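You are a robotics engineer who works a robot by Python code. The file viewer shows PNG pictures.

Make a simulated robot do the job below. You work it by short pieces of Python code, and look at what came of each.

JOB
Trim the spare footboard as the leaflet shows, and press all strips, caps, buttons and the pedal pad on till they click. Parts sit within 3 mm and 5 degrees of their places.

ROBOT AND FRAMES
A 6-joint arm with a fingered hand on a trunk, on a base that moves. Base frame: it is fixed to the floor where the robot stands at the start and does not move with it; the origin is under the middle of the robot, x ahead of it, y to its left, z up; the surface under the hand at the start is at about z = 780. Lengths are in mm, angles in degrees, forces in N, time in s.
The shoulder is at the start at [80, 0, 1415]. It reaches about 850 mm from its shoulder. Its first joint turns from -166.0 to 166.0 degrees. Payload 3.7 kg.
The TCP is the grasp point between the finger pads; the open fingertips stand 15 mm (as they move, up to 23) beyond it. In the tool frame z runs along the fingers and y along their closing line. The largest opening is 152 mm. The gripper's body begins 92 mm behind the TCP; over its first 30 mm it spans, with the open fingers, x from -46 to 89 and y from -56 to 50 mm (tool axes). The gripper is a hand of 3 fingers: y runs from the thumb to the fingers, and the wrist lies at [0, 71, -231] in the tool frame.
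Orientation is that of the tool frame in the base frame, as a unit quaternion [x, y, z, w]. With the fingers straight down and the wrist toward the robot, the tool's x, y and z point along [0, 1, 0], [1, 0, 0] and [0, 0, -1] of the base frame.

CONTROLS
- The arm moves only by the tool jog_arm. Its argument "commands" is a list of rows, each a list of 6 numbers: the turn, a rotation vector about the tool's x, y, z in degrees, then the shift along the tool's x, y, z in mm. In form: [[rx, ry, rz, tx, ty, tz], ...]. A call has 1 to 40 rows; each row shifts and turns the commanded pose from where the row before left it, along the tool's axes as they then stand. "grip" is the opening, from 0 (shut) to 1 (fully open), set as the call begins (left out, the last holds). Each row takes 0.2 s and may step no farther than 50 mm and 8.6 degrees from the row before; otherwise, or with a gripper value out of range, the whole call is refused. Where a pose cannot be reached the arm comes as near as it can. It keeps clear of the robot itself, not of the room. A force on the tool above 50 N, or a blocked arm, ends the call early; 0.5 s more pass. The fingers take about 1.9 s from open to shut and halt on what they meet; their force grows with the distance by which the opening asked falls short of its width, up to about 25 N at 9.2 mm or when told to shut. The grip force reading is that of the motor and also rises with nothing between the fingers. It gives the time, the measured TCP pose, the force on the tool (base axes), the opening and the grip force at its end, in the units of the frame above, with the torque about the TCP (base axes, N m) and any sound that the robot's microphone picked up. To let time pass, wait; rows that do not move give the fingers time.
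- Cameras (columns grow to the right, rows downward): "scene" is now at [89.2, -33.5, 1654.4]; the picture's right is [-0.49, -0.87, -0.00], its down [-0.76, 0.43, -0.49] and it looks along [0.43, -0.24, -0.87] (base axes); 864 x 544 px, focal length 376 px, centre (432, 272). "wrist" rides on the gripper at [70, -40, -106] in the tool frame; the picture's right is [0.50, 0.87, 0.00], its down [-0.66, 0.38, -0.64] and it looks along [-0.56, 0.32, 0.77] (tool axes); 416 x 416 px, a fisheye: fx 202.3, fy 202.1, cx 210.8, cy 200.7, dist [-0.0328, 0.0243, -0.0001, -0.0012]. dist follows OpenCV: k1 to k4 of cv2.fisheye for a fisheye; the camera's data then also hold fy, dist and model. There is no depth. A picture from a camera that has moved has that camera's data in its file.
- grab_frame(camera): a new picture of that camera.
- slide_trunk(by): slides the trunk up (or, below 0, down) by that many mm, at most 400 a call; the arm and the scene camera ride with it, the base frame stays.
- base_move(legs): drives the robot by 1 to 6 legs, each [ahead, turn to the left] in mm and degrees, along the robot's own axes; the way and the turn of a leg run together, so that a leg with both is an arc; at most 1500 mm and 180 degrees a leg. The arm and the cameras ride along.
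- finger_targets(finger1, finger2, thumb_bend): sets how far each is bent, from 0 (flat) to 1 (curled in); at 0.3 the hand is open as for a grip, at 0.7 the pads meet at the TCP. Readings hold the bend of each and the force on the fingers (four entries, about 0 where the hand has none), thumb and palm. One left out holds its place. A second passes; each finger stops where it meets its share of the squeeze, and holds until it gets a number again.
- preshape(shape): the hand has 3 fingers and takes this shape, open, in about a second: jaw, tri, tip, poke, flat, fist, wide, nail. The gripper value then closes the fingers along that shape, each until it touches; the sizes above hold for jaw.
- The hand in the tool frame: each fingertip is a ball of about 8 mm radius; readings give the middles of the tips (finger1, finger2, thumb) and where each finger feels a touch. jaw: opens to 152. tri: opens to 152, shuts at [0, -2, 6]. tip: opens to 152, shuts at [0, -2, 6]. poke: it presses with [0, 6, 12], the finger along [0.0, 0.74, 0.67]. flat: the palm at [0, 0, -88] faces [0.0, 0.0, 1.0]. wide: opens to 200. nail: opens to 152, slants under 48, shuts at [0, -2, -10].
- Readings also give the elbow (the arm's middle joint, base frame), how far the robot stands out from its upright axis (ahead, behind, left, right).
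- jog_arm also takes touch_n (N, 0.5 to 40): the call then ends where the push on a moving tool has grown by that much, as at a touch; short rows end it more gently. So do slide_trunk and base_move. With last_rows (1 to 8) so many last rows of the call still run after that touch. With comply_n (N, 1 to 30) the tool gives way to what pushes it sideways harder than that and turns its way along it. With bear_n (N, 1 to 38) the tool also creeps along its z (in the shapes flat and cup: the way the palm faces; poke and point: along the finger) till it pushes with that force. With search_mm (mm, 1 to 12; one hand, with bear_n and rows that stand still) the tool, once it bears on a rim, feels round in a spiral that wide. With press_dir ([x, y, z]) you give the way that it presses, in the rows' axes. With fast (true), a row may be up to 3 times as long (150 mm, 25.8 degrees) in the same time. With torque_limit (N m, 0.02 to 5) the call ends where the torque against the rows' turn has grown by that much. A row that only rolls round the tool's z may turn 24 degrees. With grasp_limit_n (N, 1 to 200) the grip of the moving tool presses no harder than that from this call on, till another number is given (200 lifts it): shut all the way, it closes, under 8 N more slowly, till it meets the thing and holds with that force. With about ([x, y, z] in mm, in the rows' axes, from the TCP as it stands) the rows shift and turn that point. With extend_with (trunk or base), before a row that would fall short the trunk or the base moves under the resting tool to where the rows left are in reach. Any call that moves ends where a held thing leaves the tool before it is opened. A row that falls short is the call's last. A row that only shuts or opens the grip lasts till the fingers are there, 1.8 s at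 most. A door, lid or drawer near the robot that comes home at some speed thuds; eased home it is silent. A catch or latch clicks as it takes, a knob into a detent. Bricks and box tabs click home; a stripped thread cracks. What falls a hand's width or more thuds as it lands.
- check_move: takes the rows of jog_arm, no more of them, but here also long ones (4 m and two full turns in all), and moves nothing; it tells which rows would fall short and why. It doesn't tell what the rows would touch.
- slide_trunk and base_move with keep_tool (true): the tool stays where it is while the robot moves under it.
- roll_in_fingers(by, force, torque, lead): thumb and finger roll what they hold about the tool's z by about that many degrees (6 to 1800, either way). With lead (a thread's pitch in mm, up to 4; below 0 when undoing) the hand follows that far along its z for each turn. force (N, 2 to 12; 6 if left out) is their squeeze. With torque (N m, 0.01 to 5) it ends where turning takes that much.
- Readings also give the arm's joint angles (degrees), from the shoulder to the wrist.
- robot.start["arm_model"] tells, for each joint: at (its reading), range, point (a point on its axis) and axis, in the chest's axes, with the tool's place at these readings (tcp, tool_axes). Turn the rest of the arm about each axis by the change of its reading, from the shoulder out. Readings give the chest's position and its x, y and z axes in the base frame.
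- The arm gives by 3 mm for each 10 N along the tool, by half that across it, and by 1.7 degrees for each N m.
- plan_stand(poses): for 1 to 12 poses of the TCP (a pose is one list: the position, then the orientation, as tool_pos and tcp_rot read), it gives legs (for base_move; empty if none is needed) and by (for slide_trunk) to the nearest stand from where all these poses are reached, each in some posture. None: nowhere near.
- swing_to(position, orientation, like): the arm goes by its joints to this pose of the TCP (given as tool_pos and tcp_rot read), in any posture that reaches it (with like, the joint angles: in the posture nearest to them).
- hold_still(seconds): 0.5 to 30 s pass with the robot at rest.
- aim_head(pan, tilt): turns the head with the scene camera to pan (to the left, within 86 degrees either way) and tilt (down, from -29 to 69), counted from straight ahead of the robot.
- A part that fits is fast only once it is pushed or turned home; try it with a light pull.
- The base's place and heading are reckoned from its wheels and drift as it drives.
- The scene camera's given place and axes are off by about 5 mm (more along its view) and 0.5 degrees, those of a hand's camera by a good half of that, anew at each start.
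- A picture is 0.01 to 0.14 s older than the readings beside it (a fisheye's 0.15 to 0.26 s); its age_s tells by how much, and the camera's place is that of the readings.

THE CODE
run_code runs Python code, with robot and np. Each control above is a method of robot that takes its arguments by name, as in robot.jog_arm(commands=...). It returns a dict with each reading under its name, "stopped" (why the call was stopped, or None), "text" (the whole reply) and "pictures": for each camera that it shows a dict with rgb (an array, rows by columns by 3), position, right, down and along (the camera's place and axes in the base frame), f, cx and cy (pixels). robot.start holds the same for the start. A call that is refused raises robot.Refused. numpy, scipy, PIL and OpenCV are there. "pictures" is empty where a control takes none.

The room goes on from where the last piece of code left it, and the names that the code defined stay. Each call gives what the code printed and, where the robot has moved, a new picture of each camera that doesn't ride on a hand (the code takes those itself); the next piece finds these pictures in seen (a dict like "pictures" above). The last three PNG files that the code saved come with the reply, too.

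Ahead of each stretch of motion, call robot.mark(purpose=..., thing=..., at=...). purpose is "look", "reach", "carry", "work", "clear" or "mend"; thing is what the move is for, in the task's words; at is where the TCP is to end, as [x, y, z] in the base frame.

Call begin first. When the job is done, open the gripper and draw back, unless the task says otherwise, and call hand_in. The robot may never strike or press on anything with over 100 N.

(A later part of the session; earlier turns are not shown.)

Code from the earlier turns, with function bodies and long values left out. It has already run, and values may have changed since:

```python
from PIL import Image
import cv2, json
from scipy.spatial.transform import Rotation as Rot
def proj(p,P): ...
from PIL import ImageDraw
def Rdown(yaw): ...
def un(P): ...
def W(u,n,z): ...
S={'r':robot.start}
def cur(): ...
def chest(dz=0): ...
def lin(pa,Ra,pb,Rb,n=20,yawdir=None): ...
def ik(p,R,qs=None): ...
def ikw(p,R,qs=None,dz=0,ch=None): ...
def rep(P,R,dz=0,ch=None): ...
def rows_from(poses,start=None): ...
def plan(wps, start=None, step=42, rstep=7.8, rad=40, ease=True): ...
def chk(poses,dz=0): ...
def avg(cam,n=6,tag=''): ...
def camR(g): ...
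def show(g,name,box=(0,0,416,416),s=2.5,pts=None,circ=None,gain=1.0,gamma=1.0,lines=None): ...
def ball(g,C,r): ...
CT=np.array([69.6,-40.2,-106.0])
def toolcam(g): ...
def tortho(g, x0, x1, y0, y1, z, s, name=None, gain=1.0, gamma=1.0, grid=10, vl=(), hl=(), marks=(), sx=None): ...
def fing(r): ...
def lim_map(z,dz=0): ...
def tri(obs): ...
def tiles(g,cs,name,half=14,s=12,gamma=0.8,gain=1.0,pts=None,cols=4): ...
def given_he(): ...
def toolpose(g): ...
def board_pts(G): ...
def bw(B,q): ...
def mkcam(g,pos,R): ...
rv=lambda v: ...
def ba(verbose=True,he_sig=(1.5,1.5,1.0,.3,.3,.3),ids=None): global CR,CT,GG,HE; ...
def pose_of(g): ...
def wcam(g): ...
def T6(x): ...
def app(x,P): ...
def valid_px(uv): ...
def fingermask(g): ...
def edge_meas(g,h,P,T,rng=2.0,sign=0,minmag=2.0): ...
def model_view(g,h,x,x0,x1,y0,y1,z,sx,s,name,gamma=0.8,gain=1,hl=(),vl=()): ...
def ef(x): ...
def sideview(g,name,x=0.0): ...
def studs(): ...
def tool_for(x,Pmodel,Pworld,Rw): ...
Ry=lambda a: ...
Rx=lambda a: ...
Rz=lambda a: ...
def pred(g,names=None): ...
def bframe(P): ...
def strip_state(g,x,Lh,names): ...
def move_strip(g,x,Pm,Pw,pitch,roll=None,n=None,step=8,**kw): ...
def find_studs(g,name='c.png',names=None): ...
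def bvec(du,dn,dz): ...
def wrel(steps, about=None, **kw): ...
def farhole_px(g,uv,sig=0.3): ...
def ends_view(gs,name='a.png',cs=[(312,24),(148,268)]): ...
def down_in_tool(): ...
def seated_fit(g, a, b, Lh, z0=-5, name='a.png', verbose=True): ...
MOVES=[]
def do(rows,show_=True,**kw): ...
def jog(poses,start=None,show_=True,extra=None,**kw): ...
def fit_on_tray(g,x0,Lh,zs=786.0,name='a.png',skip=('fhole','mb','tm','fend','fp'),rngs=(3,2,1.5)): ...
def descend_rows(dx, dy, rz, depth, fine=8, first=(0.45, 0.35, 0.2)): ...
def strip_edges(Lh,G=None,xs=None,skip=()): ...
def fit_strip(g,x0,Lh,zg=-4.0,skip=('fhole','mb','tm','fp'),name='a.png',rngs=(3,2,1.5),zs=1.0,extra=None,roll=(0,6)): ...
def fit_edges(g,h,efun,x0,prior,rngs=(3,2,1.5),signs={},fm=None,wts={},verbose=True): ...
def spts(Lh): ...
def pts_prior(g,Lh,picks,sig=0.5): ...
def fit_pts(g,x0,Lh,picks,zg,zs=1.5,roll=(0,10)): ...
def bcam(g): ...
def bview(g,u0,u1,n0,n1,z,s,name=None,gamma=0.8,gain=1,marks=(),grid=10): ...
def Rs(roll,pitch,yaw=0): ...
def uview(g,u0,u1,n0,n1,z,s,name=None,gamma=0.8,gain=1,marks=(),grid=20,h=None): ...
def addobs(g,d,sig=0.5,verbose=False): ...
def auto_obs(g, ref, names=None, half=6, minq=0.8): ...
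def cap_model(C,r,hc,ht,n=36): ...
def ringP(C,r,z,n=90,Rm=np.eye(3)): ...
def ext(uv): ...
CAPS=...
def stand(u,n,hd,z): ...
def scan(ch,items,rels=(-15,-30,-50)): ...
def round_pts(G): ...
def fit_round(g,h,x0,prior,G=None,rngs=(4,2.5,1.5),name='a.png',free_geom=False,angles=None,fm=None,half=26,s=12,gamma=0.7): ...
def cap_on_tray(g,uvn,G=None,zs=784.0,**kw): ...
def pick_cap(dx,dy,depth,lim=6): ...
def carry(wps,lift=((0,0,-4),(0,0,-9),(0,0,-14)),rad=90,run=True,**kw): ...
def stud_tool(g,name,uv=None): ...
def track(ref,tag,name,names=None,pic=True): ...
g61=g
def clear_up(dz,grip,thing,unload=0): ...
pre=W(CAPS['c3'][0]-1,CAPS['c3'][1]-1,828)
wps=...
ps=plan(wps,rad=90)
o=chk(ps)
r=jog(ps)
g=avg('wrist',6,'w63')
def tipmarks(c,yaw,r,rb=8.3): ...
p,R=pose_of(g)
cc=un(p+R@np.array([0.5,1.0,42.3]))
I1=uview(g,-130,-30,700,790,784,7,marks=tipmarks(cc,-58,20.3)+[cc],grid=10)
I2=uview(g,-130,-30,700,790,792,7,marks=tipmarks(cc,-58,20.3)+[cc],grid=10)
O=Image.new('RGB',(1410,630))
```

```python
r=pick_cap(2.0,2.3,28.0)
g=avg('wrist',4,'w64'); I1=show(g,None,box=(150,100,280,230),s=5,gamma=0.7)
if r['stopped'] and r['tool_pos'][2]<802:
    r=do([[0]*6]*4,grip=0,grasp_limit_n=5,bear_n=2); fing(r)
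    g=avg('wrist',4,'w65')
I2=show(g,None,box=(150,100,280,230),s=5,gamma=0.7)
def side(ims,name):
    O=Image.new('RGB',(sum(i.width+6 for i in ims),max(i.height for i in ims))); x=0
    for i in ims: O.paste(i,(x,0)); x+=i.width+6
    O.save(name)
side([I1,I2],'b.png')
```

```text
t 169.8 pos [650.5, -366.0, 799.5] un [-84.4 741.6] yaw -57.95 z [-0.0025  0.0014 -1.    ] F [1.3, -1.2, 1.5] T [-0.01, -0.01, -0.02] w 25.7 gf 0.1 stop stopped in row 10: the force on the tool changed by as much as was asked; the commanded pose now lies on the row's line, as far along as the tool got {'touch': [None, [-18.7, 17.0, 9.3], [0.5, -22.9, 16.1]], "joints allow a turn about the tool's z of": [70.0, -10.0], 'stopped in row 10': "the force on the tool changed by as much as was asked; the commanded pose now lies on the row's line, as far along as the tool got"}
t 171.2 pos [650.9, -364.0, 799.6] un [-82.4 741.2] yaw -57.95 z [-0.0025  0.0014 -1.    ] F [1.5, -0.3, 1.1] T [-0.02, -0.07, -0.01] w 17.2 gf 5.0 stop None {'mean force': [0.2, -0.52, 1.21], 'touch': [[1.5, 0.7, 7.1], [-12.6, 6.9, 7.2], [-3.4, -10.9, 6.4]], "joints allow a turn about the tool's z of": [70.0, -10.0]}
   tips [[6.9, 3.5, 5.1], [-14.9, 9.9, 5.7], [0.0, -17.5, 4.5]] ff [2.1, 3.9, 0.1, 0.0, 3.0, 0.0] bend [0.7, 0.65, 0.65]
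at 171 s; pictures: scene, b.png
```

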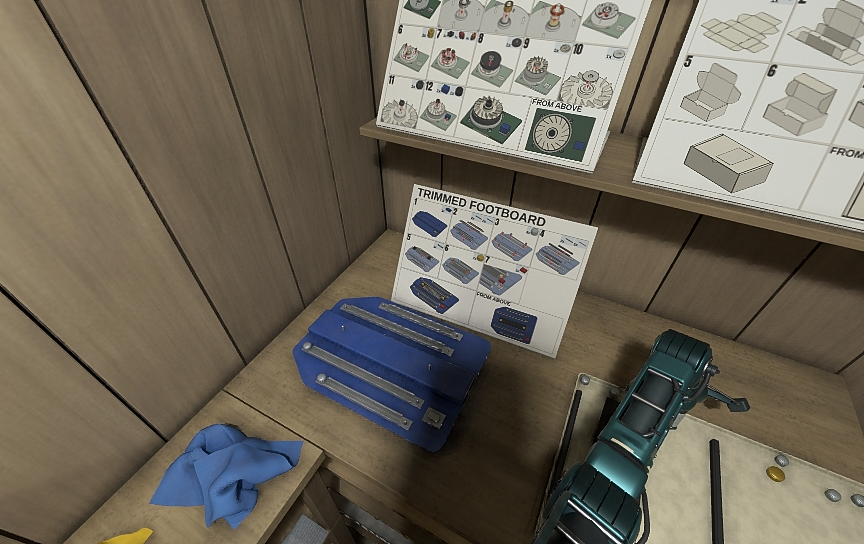

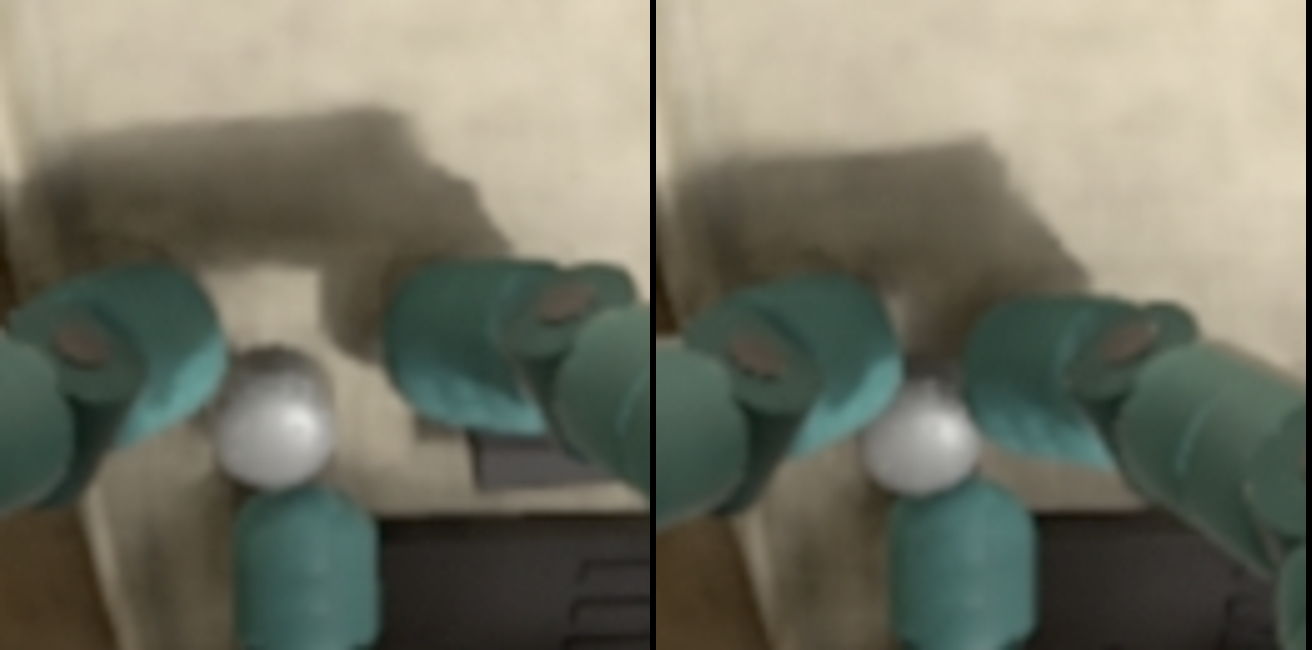

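```python
robot.mark(purpose='mend',thing='cap',at=[657,-362,800])
r=do([[0,0,0,-1.5,-0.5,-0.8],[0,0,0,-2.2,-0.7,0],[0,0,0,-1.5,-0.4,0]],grip=0.145); fing(r)
g=avg('wrist',4,'w66'); I1=show(g,None,box=(150,100,280,230),s=5,gamma=0.7)
p,R=pose_of(g); xc=cap_on_tray(g,un(p),name='a.png'); I1.save('b.png')
```

```text
t 172.8 pos [654.7, -362.8, 800.5] un [-79.8 744.2] yaw -57.95 z [-1.9e-03 -6.0e-04 -1.0e+00] F [0.1, -0.4, 2.0] T [-0.02, 0.01, 0.0] w 23.5 gf 0.2 stop None {'touch': [[14.7, 7.6, 14.4], None, None], "joints allow a turn about the tool's z of": [70.0, -10.0]}
   tips [[16.0, 9.5, 5.5], [-17.2, 10.3, 6.4], [0.4, -18.8, 5.8]] ff [1.1, 0.1, 0.1, 0.0, 0.0, 0.0] bend [0.65, 0.64, 0.64]
round fit [ 3.46  0.72 16.06  0.07 -0.12 -0.  ] n 19 median -0.05 mad 0.36
  world [-81.9 741.1]
at 173 s; pictures: scene, a.png, b.png
```

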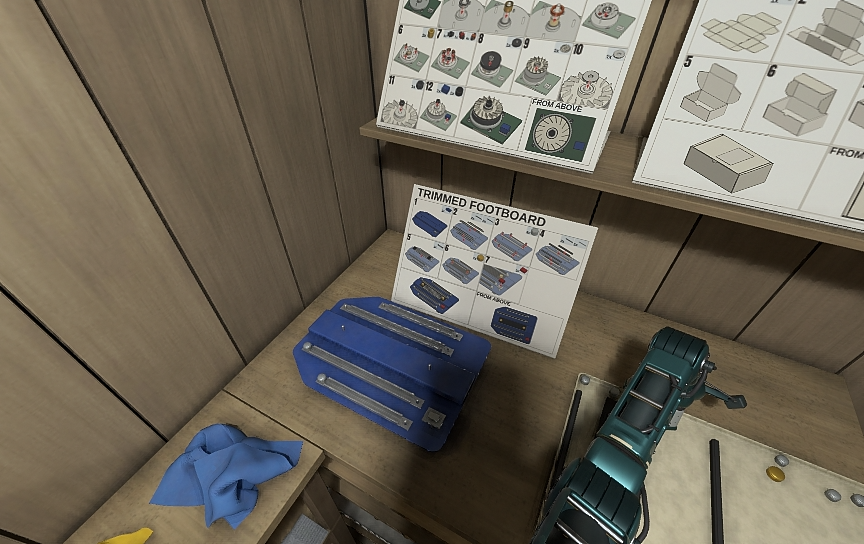

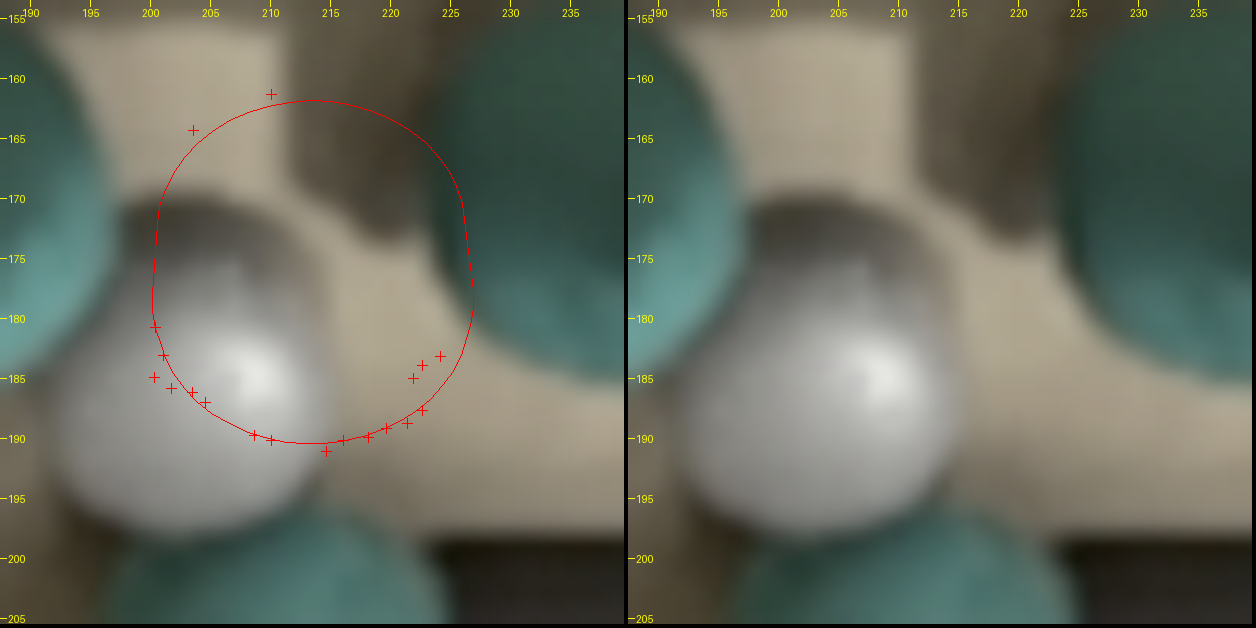

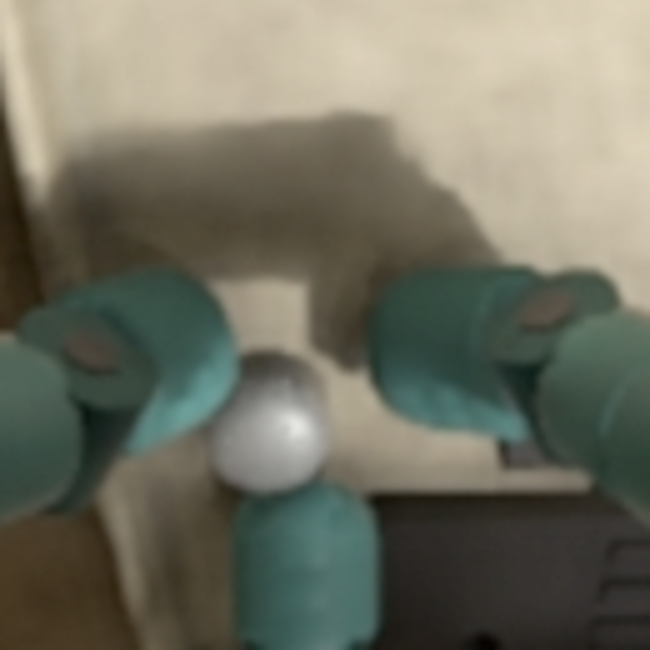

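```python
p,R=pose_of(g); xc=cap_on_tray(g,un(p+R@np.array([-6.5,-2,16])),name='a.png')
cc=un(p+R@xc[:3]); I1=uview(g,-130,-30,700,790,790,7,'b.png',marks=tipmarks(cc,-70,19)+[cc],grid=10)
```

```text
round fit [-5.66 -2.96 16.07  0.07 -0.12  0.  ] n 19 median 0.09 mad 0.11
  world [-76.5 749.3]
at 173 s; pictures: a.png, b.png
```

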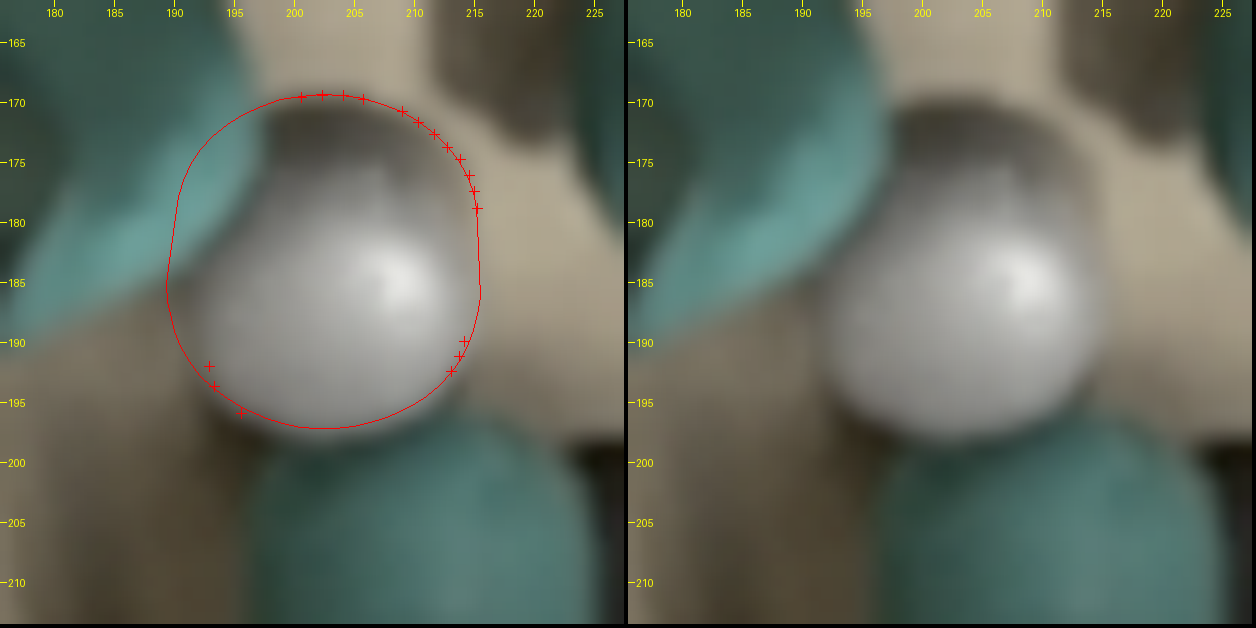

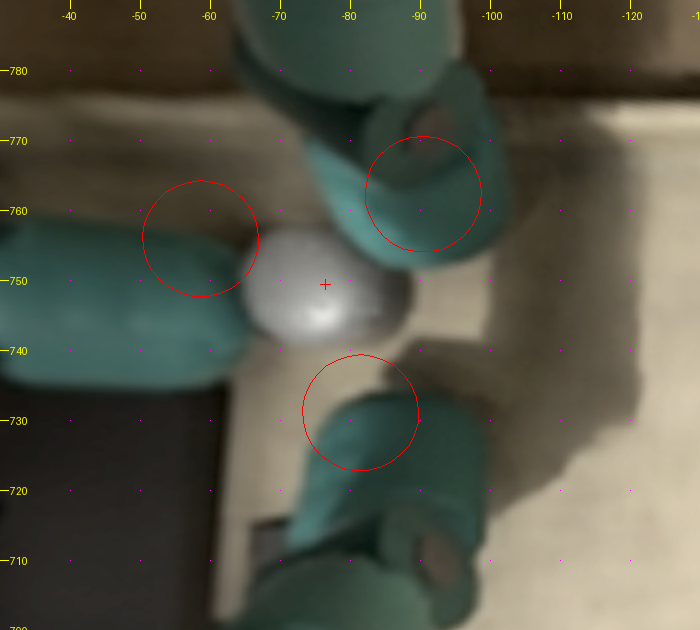

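```python
p,R=cur(); q=p+R@np.array([-5.0,-2.4,0])
poses=[(p+[0,0,1.2],R),((p+q)/2+[0,0,1.5],Rz(-5)@R),(q+[0,0,1.5],Rz(-10)@R)]
r=jog(poses); fing(r)
g=avg('wrist',4,'w67'); p,R=pose_of(g); xc=cap_on_tray(g,cc,name='a.png')
```

```text
t 174.0 pos [660.7, -363.9, 801.4] un [-78.5 750.2] yaw -67.85 z [-0.0027  0.0035 -1.    ] F [-0.7, 0.7, 0.4] T [0.04, 0.0, 0.0] w 20.0 gf 0.0 stop None {'touch': [None, None, [-5.2, -27.2, 10.0]], "joints allow a turn about the tool's z of": [50.0, -20.0]}
   tips [[16.5, 9.9, 7.2], [-16.8, 10.1, 6.5], [0.4, -18.8, 5.8]] ff [0.0, 0.1, 0.0, 0.0, 0.7, 0.0] bend [0.64, 0.64, 0.65]
round fit [-0.91 -0.2  17.49  0.11 -0.08  0.  ] n 29 median 0.05 mad 0.33
  world [-77.3 749.9]
at 174 s; pictures: scene, a.png
```

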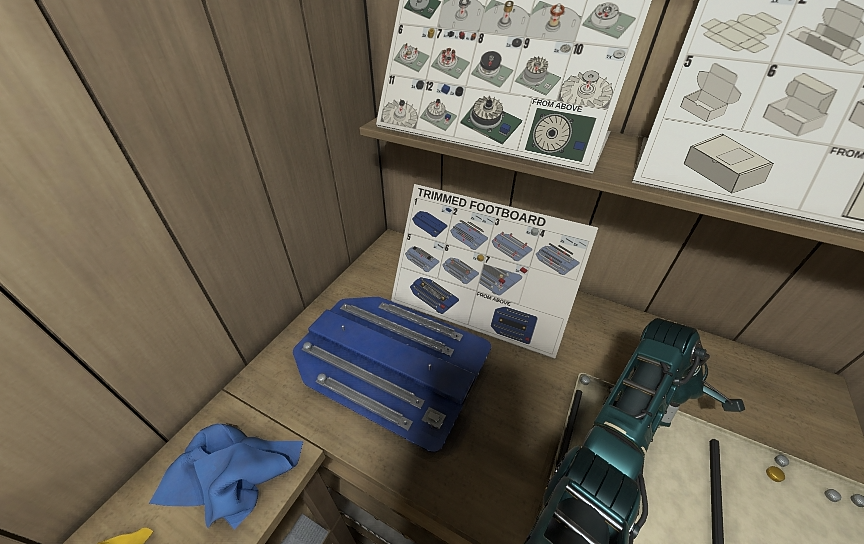

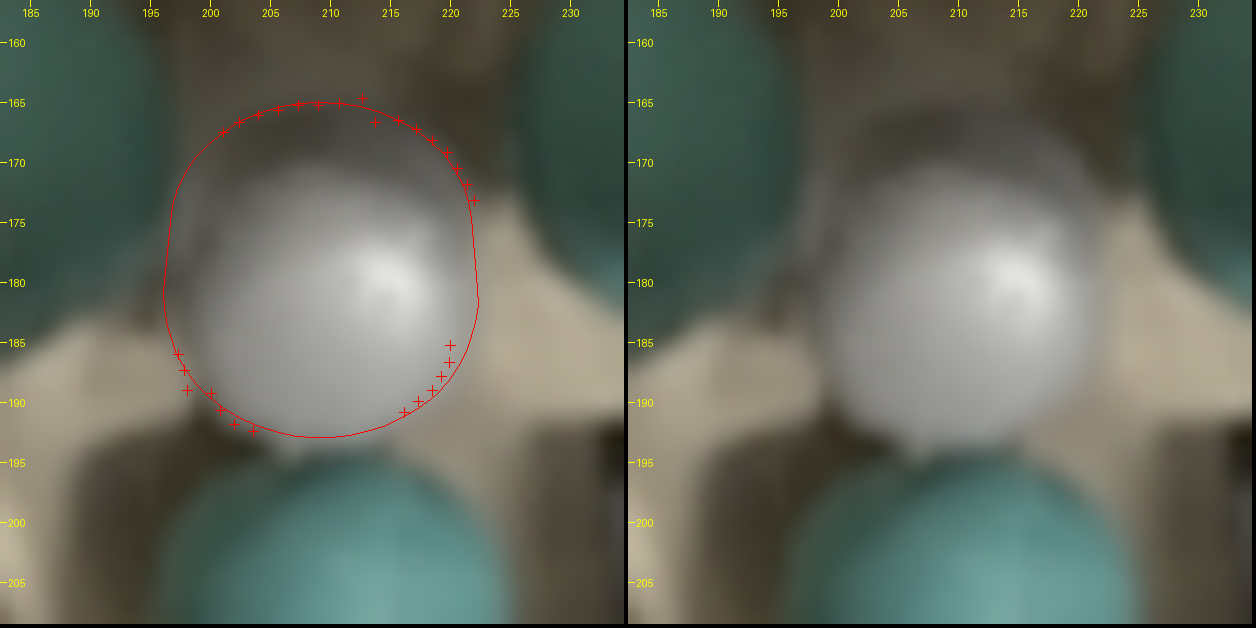

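```python
r=do([[0,0,0,-0.3,0.7,2.2]])
r=do([[0]*6]*4,grip=0,grasp_limit_n=5,bear_n=2); fing(r)
g=avg('wrist',4,'w68'); show(g,'b.png',box=(150,100,280,230),s=5,gamma=0.7)
```

```text
t 174.4 pos [660.7, -362.6, 800.4] un [-77.3 749.7] yaw -67.74 z [-2.e-03 -4.e-04 -1.e+00] F [-0.5, 0.2, 1.8] T [0.02, -0.03, -0.04] w 20.5 gf 0.1 stop None {'touch': [[23.7, 20.7, 3.1], [-15.6, 9.6, 15.9], [-5.0, -26.7, 8.2]], "joints allow a turn about the tool's z of": [50.0, -20.0]}
t 175.6 pos [660.9, -362.0, 800.0] un [-76.7 749.6] yaw -67.74 z [-2.e-03 -4.e-04 -1.e+00] F [1.2, -0.6, 3.1] T [-0.02, 0.02, 0.02] w 14.1 gf 5.3 stop None {'mean force': [-0.2, 0.4, 1.94], 'touch': [[7.7, 3.8, 7.1], [-8.4, 5.2, 6.5], [0.2, -9.1, 6.7]], "joints allow a turn about the tool's z of": [50.0, -20.0]}
   tips [[13.1, 7.3, 6.2], [-13.2, 6.3, 6.5], [-0.2, -14.4, 6.1]] ff [5.0, 5.1, 0.0, 0.0, 4.9, 0.0] bend [0.67, 0.67, 0.66]
at 176 s; pictures: scene, b.png
```

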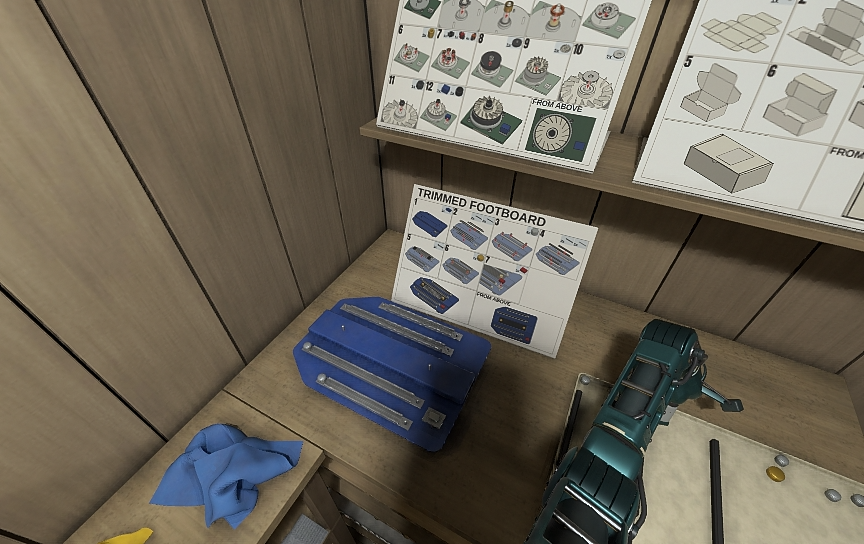

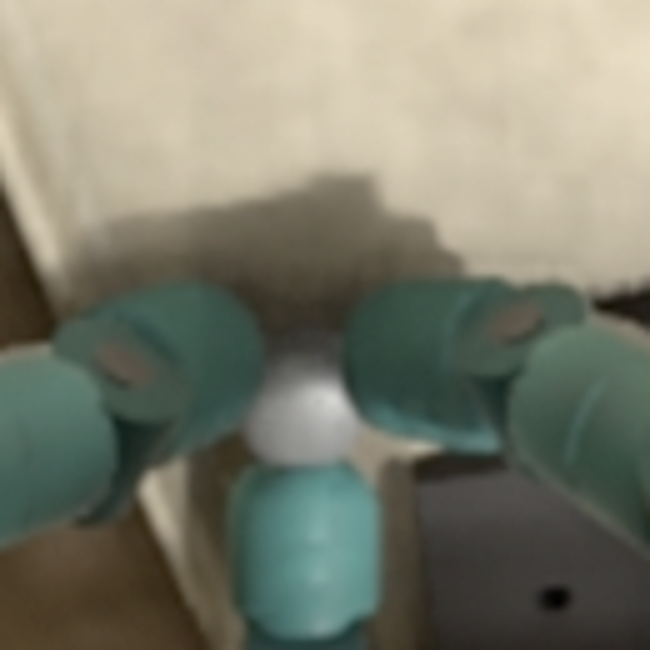

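```python
def radialview(g,name,phi,off=0,s=7):
    h=toolcam(g); rs=np.arange(-10,90,1/s); zs=np.arange(-95,25,1/s); Rr,Zz=np.meshgrid(rs,zs)
    e=np.array([np.cos(np.radians(phi)),np.sin(np.radians(phi)),0]); t=np.array([-e[1],e[0],0]); t=t*np.sign(t@CT)
    uv=proj(h,Rr[...,None]*e+off*t+Zz[...,None]*np.array([0,0,1.])).astype(np.float32)
    im=cv2.remap(g['rgb'],uv[...,0],uv[...,1],cv2.INTER_CUBIC); I=Image.fromarray(np.clip(255*(im/255.)**0.7,0,255).astype(np.uint8)); d=ImageDraw.Draw(I)
    for r_ in range(-10,90,10):
        d.text(((r_+10)*s,2),str(r_),fill=(255,255,0))
        for z in range(-90,25,10): d.ellipse([(r_+10)*s-1,(z+95)*s-1,(r_+10)*s+1,(z+95)*s+1],fill=(255,0,255))
    for z in range(-90,25,10): d.text((2,(z+95)*s),str(z),fill=(255,255,0))
    if name: I.save(name)
    return I
side([radialview(g,None,270,0),radialview(g,None,27.6,0)],'a.png')
```

```text
at 176 s; pictures: a.png
```

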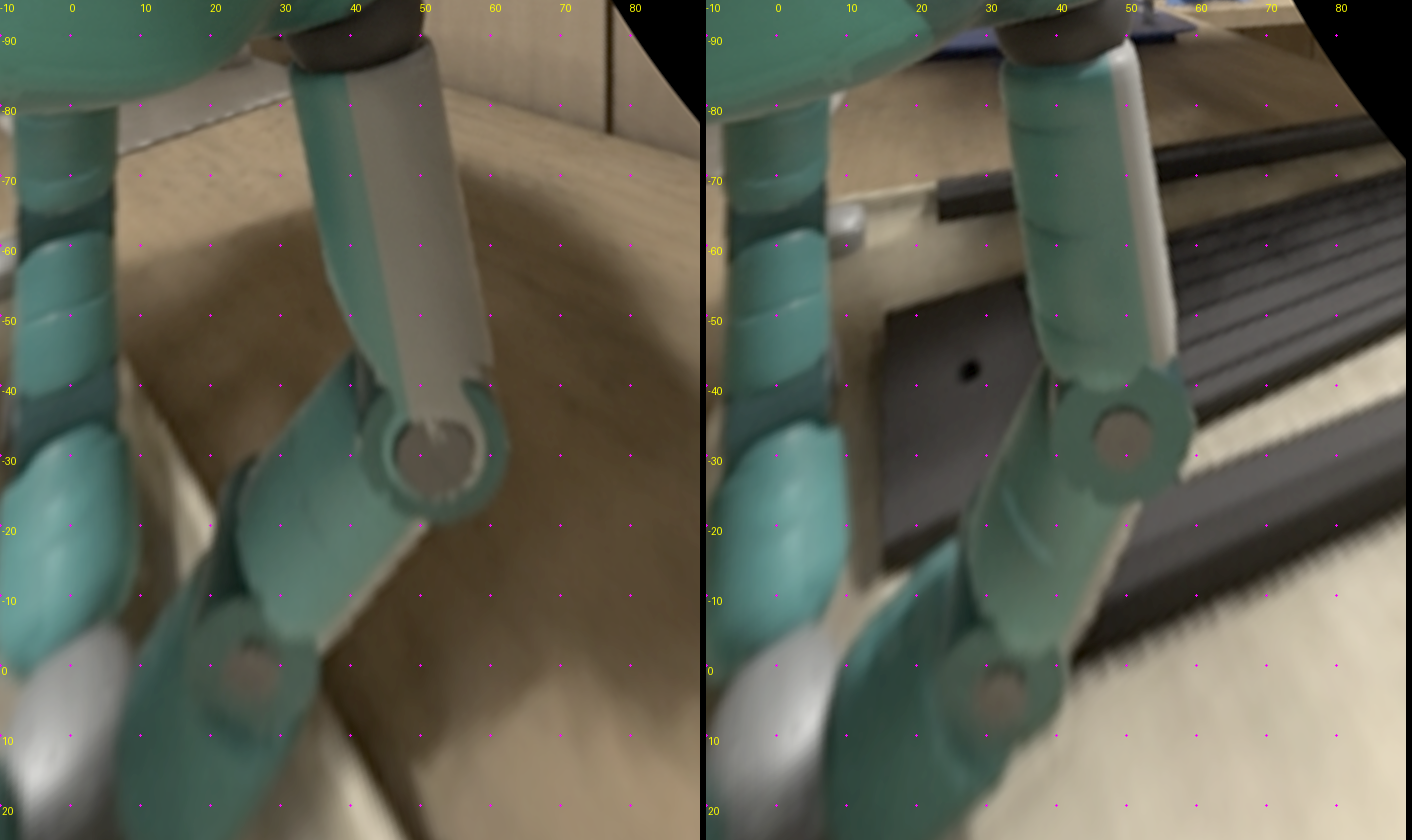

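```python
ST=studs(); tgt=ST['FOR'].copy(); tgt[2]=816+16+17.5
robot.mark(purpose='carry',thing='cap',at=[float(v) for v in (tgt-[0,0,26]).round(0)])
wps=[(W(40,738,855),Rdown(-64)),(W(240,730,866),Rdown(-54)),(tgt+[0,0,13],Rdown(-50)),(tgt,Rdown(-50))]
r=carry(wps)
g=avg('wrist',6,'w69'); show(g,'b.png',gamma=0.7,pts=list(pred(g).values())); find_studs(g)
```

```text
max err 0.0 J6min -92 J7 -150..-128 J4min 61 elbow zmin 982 (n 441)
[[-57, 748, 832], [-24, 744, 840], [14, 741, 848], [54, 738, 853], [94, 736, 857], [133, 734, 860], [173, 733, 862], [213, 731, 864], [253, 730, 865], [293, 730, 864], [321, 729, 860], [327, 729, 850]]
t 179.0 pos [800.2, 16.7, 849.7] un [326.4 730.8] yaw -50.12 z [ 0.002  -0.0056 -1.    ] F [1.0, 0.0, -0.6] T [0.01, 0.02, 0.0] w 13.9 gf 4.9 stop None {'touch': [[8.1, 3.5, 7.2], [-8.3, 4.4, 7.4], [-0.7, -9.1, 7.8]], "joints allow a turn about the tool's z of": [40.0, -40.0]}
   tips [[13.1, 7.3, 6.2], [-13.2, 6.3, 6.5], [-0.2, -14.4, 6.1]] ff [3.8, 3.9, 0.1, 0.0, 3.8, 0.0] bend [0.67, 0.67, 0.66]
{'FOR': [211.8, 162.5], 'FIL': [230.0, 300.1], 'CL': [274.8, 299.9], 'CR': [342.4, 196.0], 'NIR': [378.6, 179.5], 'NOR': [400.7, 183.0]}
at 179 s; pictures: scene, b.png, c.png
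```

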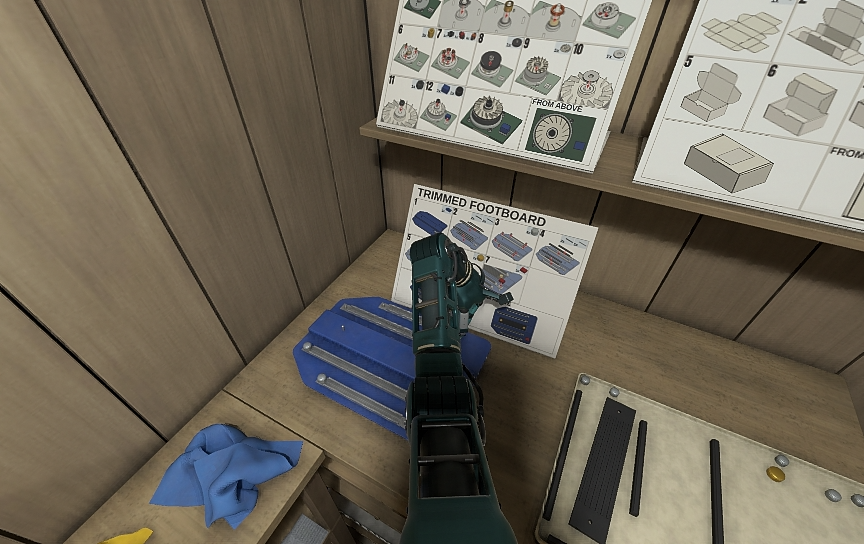

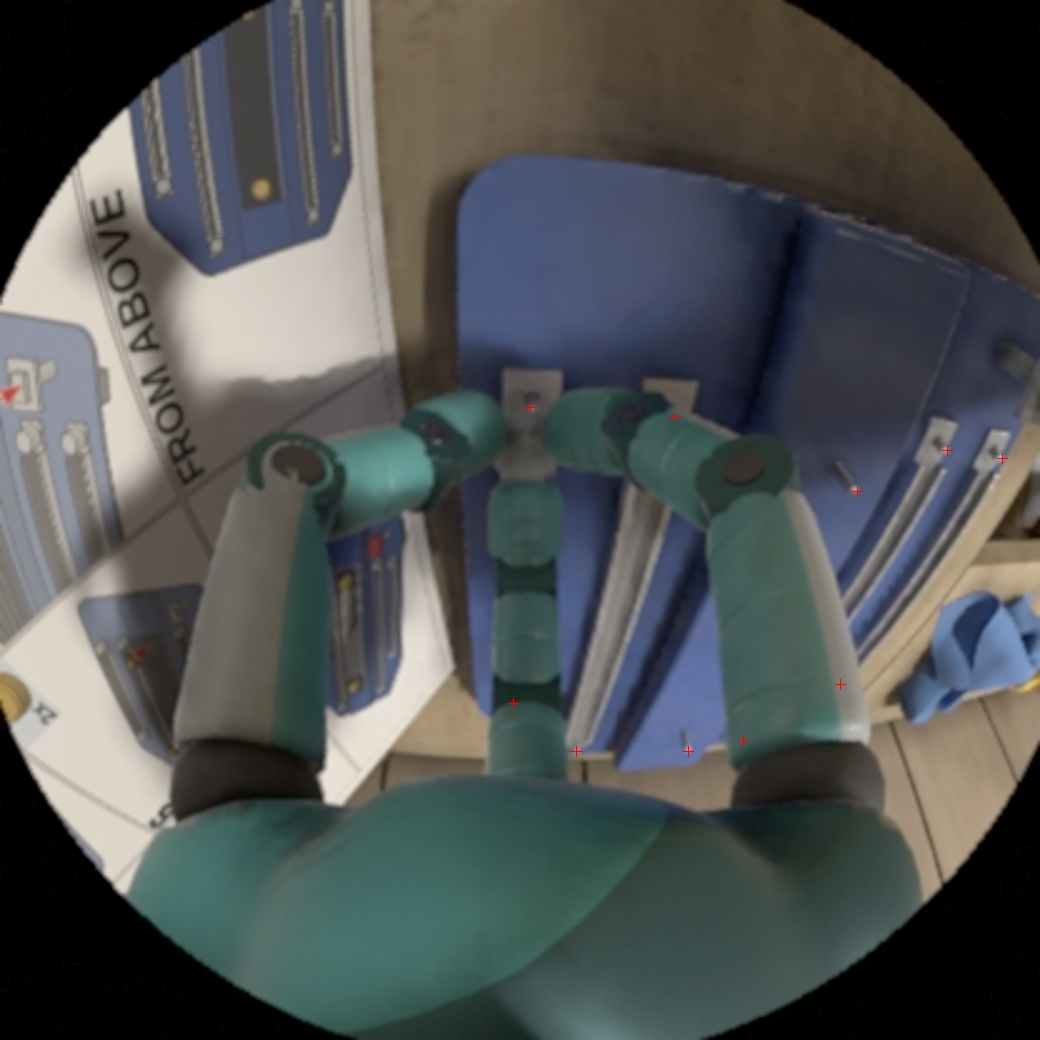

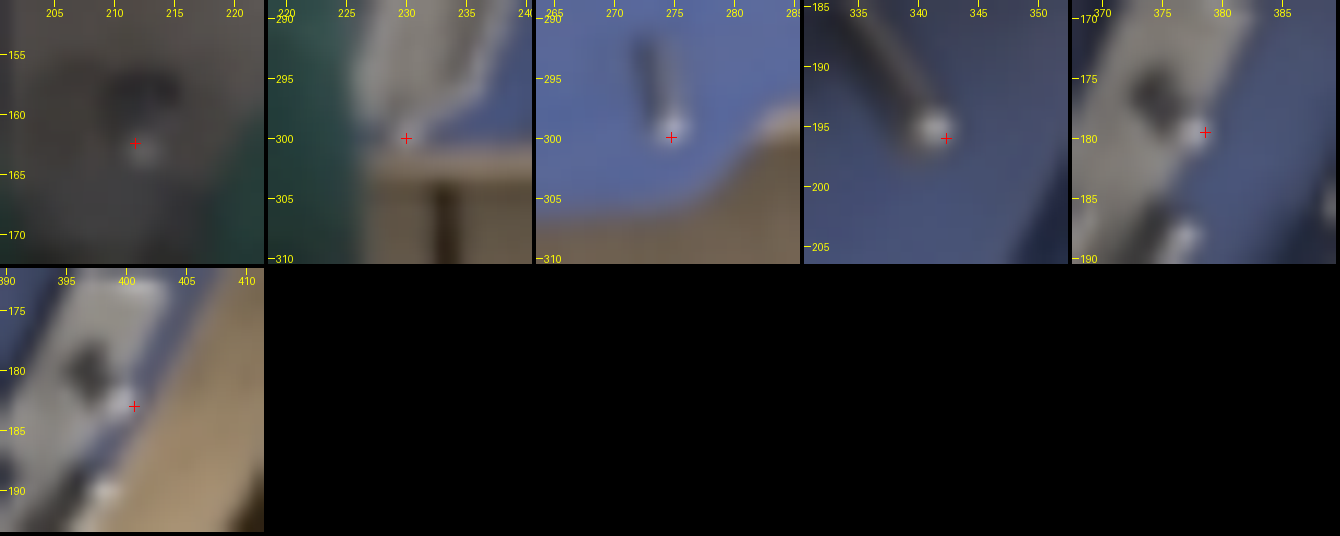

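```python
addobs(g,{'FOR':(212.2,162.7,0.4),'CL':(274.7,299.3),'CR':(341.3,195.3),'NIR':(377.7,179.4),'NOR':(399.7,182.8)})
s=stud_tool(g,'FOR',(212.2,162.7)); g69=g
def cap_touch():
    T=np.array(S['r']['touch'],float)[:,:2]; A=2*(T[1:]-T[0]); b=(T[1:]**2).sum(1)-(T[0]**2).sum(); return np.linalg.solve(A,b)
print(cap_touch())
# commanded-vs-measured history of descents
for m in MOVES[-40:]:
    R0=Rot.from_quat(m['before']['tcp_rot']).as_matrix(); rows=np.array(m['rows'])
    if np.abs(rows[:,:3]).max()<0.01 and not m['after']['stopped'] and 'bear_n' not in m['kw'] and len(rows)<8:
        c=R0@rows[:,3:].sum(0); a=np.array(m['after']['tool_pos'])-m['before']['tool_pos']
        print(m['before']['tool_pos'],'cmd',c.round(1),'err',(a-c).round(1))
```

```text
res {'FOR': [-0.2, -0.2], 'CL': [-0.0, 0.1], 'CR': [0.4, 0.4], 'NIR': [0.1, -0.1], 'NOR': [0.1, 0.0]} DP [-0.05 -0.46  0.92  0.04  0.08  0.01]
stud in tool [ 0.15  1.46 37.02] direct [ 0.12  1.7  37.02]
[-0.3164849   0.00516406]
[827.3, 108.5, 822.5] cmd [0. 0. 0.] err [ 0.2 -0.2  1.7]
[393.8, -587.5, 799.8] cmd [0. 0. 0.] err [0.3 0.4 1. ]
[394.1, -587.1, 800.8] cmd [-0.1  0.3 40. ] err [-1.9  0.4 -0.5]
[614.9, 202.1, 823.3] cmd [0. 0. 0.] err [-0.5  0.5  0.6]
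[419.3, -268.4, 801.1] cmd [-0.1  0.1 32. ] err [ 1.4  0.1 -0.7]
[662.2, 291.9, 850.5] cmd [ -0.6  -0.8 -12.5] err [-0.2  0.2  0.6]
[663.0, 292.0, 820.7] cmd [-0.2 -0.1 12. ] err [ 0.4  1.  -9.6]
[663.2, 292.9, 823.1] cmd [-0.1 -0.   7. ] err [-0.9 -1.3 -1.6]
[662.2, 291.6, 828.5] cmd [-0.1 -0.1 24. ] err [-1.1 -1.1 -1.1]
[734.5, 347.2, 847.8] cmd [  3.6  -0.6 -12. ] err [ 2.1 -1.8  2.2]
[738.8, 346.2, 827.4] cmd [-0.3 -0.1 39. ] err [ -0.5  -0.1 -12.2]
[650.9, -364.0, 799.6] cmd [5.3 1.4 0.8] err [-1.5 -0.2  0.1]
[660.7, -363.9, 801.4] cmd [ 0.   0.8 -2.2] err [-0.   0.5  1.2]
at 179 s; pictures: none, as the robot has not moved
```

```python
r=do([[0,0,0,0.25,0.8,5],[0,0,0,0.15,0.5,6],[0,0,0,0.05,0.2,3.5]])
g,s=track(g69,'w70','FOR',['CL','CR','NIR','NOR']); print(cap_touch())
```

```text
t 180.1 pos [799.1, 19.4, 834.5] un [328.4 728.7] yaw -50.12 z [ 0.0014 -0.0038 -1.    ] F [0.0, 0.0, 0.0] T [-0.03, -0.04, -0.01] w 13.9 gf 5.0 stop None {'touch': [[8.6, 4.4, 7.7], [-8.1, 4.2, 7.7], [0.7, -8.6, 7.4]], "joints allow a turn about the tool's z of": [40.0, -40.0]}
{'CL': (276.25, 307.98), 'CR': (350.41, 206.83), 'NIR': (386.98, 186.55), 'NOR': (408.57, 189.43)}
res {'CL': [-0.3, 0.1], 'CR': [-0.0, -0.5], 'NIR': [-0.2, 0.1], 'NOR': [-0.0, 0.2]} DP [ 0.56 -0.21 -0.58  0.   -0.04 -0.09]
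stud in tool [ 1.45 -1.12 19.91] 
[0.29495174 0.54652932]
at 180 s; pictures: scene, b.png
```

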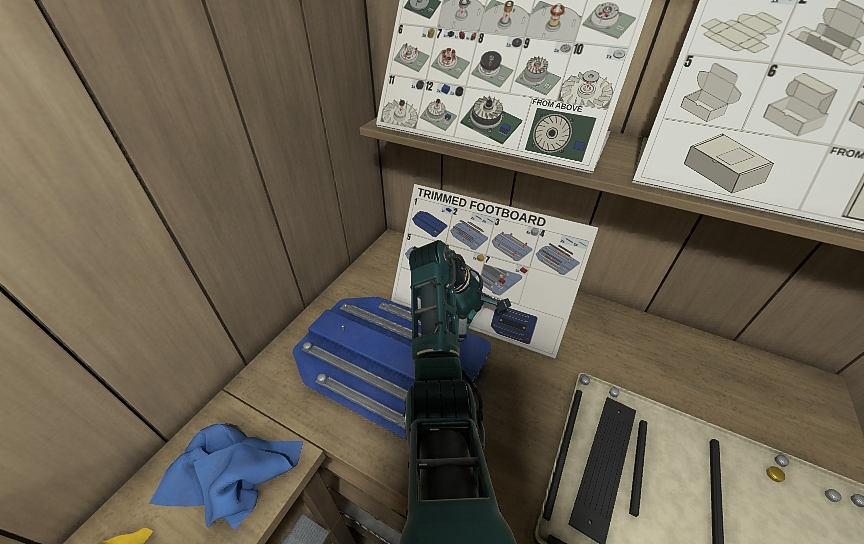

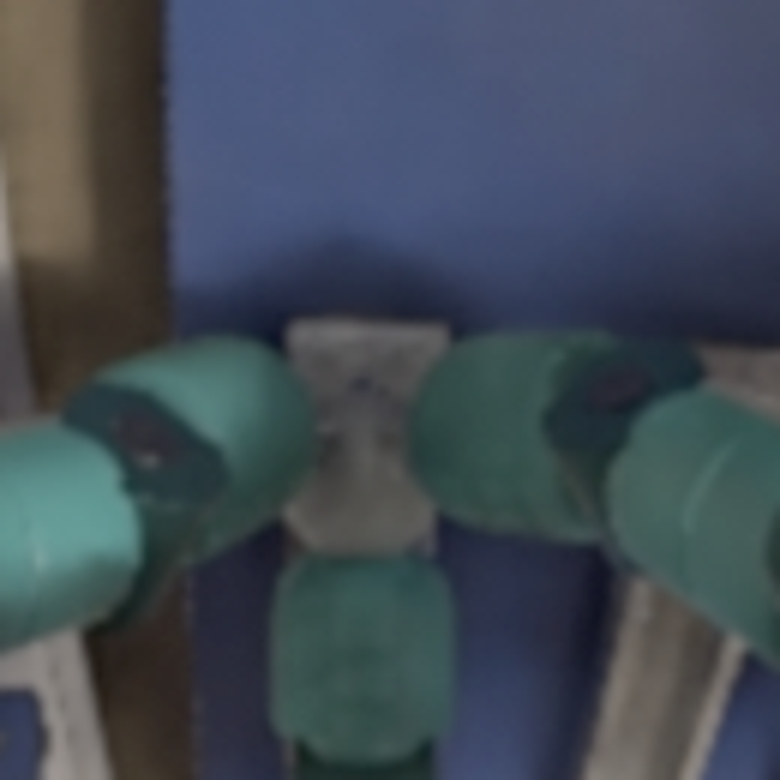

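```python
g70=g
r=do([[0,0,0,1.2,-1.0,0]]+[[0]*6]*6,bear_n=3.5); fing(r)
g,s=track(g70,'w71','FOR',['CL','CR','NIR','NOR']); print(cap_touch())
```

```text
t 182.0 pos [798.6, 16.9, 827.1] un [325.9 729.3] yaw -50.23 z [ 1.9e-03  7.0e-04 -1.0e+00] F [-0.6, 1.7, 0.2] T [0.01, 0.01, 0.01] w 14.1 gf 3.8 stop None {'mean force': [-0.09, 0.77, 0.52], 'touch': [[7.2, 4.0, 8.6], [-8.0, 4.5, 6.4], [-0.6, -8.4, 6.9]], "joints allow a turn about the tool's z of": [40.0, -40.0]}
   tips [[13.1, 7.3, 6.2], [-12.6, 7.9, 6.6], [-0.2, -14.4, 6.1]] ff [3.6, 4.7, 0.0, 0.0, 3.3, 0.0] bend [0.67, 0.66, 0.66]
{'CL': (276.09, 311.91), 'CR': (354.2, 213.3), 'NIR': (390.51, 191.94), 'NOR': (411.46, 194.29)}
res {'CL': [0.3, 0.0], 'CR': [-0.4, 0.1], 'NIR': [-0.4, -0.0], 'NOR': [0.1, 0.0]} DP [ 1.01  0.38 -0.56 -0.02 -0.05 -0.02]
stud in tool [ 0.58 -0.18 12.91] 
[-0.53286204  0.21099387]
at 182 s; pictures: scene, b.png
```

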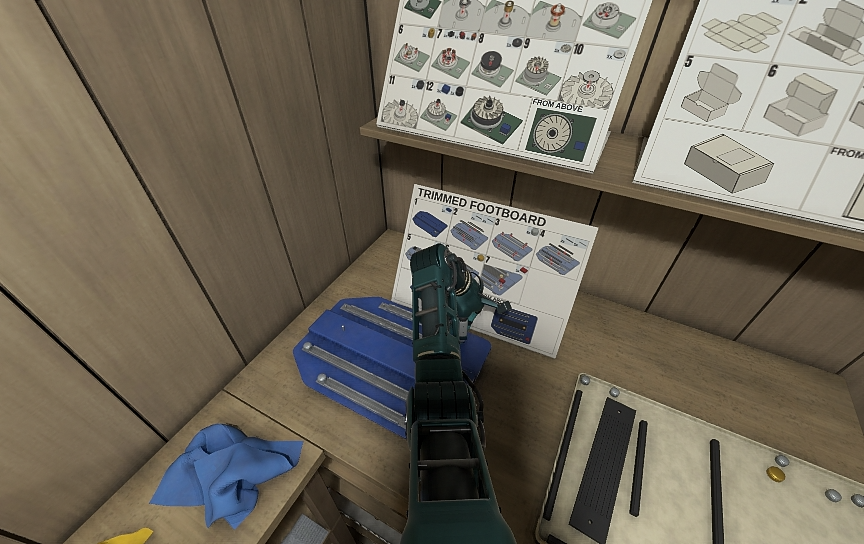

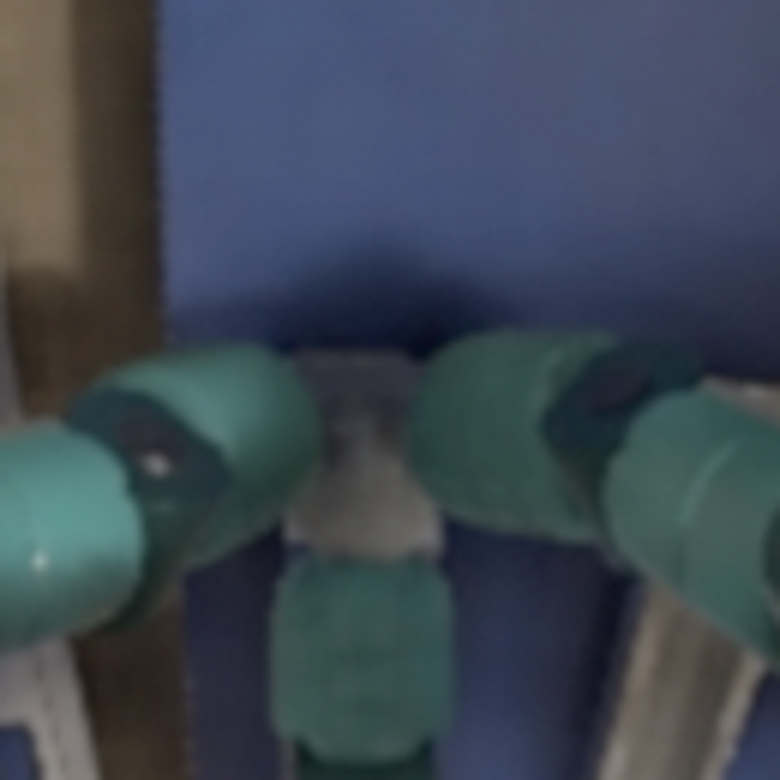

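```python
g71=g
def press_cap(n=8,F=22,thing='cap',lim=14):
    p,R=cur(); robot.mark(purpose='work',thing=thing,at=[float(v) for v in (p-[0,0,4]).round(0)])
    r=do([[0]*6]*n,bear_n=F,grasp_limit_n=lim,grip=0); fing(r); return r
r=press_cap()
g,s=track(g71,'w72','FOR',['CL','CR','NIR','NOR'])
```

```text
t 183.7 pos [798.4, 17.9, 820.7] un [326.8 728.7] yaw -50.13 z [ 1.520e-02 -9.000e-04 -9.999e-01] F [-1.3, 2.9, 22.6] T [0.01, 0.08, -0.02] w 15.3 gf 14.0 stop None {'mean force': [-1.58, 2.43, 15.18], 'touch': [[9.3, 4.1, 8.6], [-8.6, 6.3, 7.2], [0.9, -7.7, 5.4]], "joints allow a turn about the tool's z of": [30.0, -40.0], 'heard': 'snap'}
   tips [[11.8, 6.9, 4.5], [-13.1, 7.1, 4.3], [0.2, -13.1, 5.6]] ff [22.0, 20.0, 0.1, 0.0, 15.9, 0.0] bend [0.67, 0.67, 0.66]
{'CL': (277.38, 315.13), 'CR': (358.74, 219.03), 'NIR': (395.07, 195.92)}
res {'CL': [-0.1, 0.1], 'CR': [-0.3, -0.1], 'NIR': [-0.1, 0.3]} DP [ 1.22  0.34 -0.29  0.01 -0.01 -0.1 ]
stud in tool [1.48 0.09 7.29]
at 184 s; pictures: scene, b.png
```

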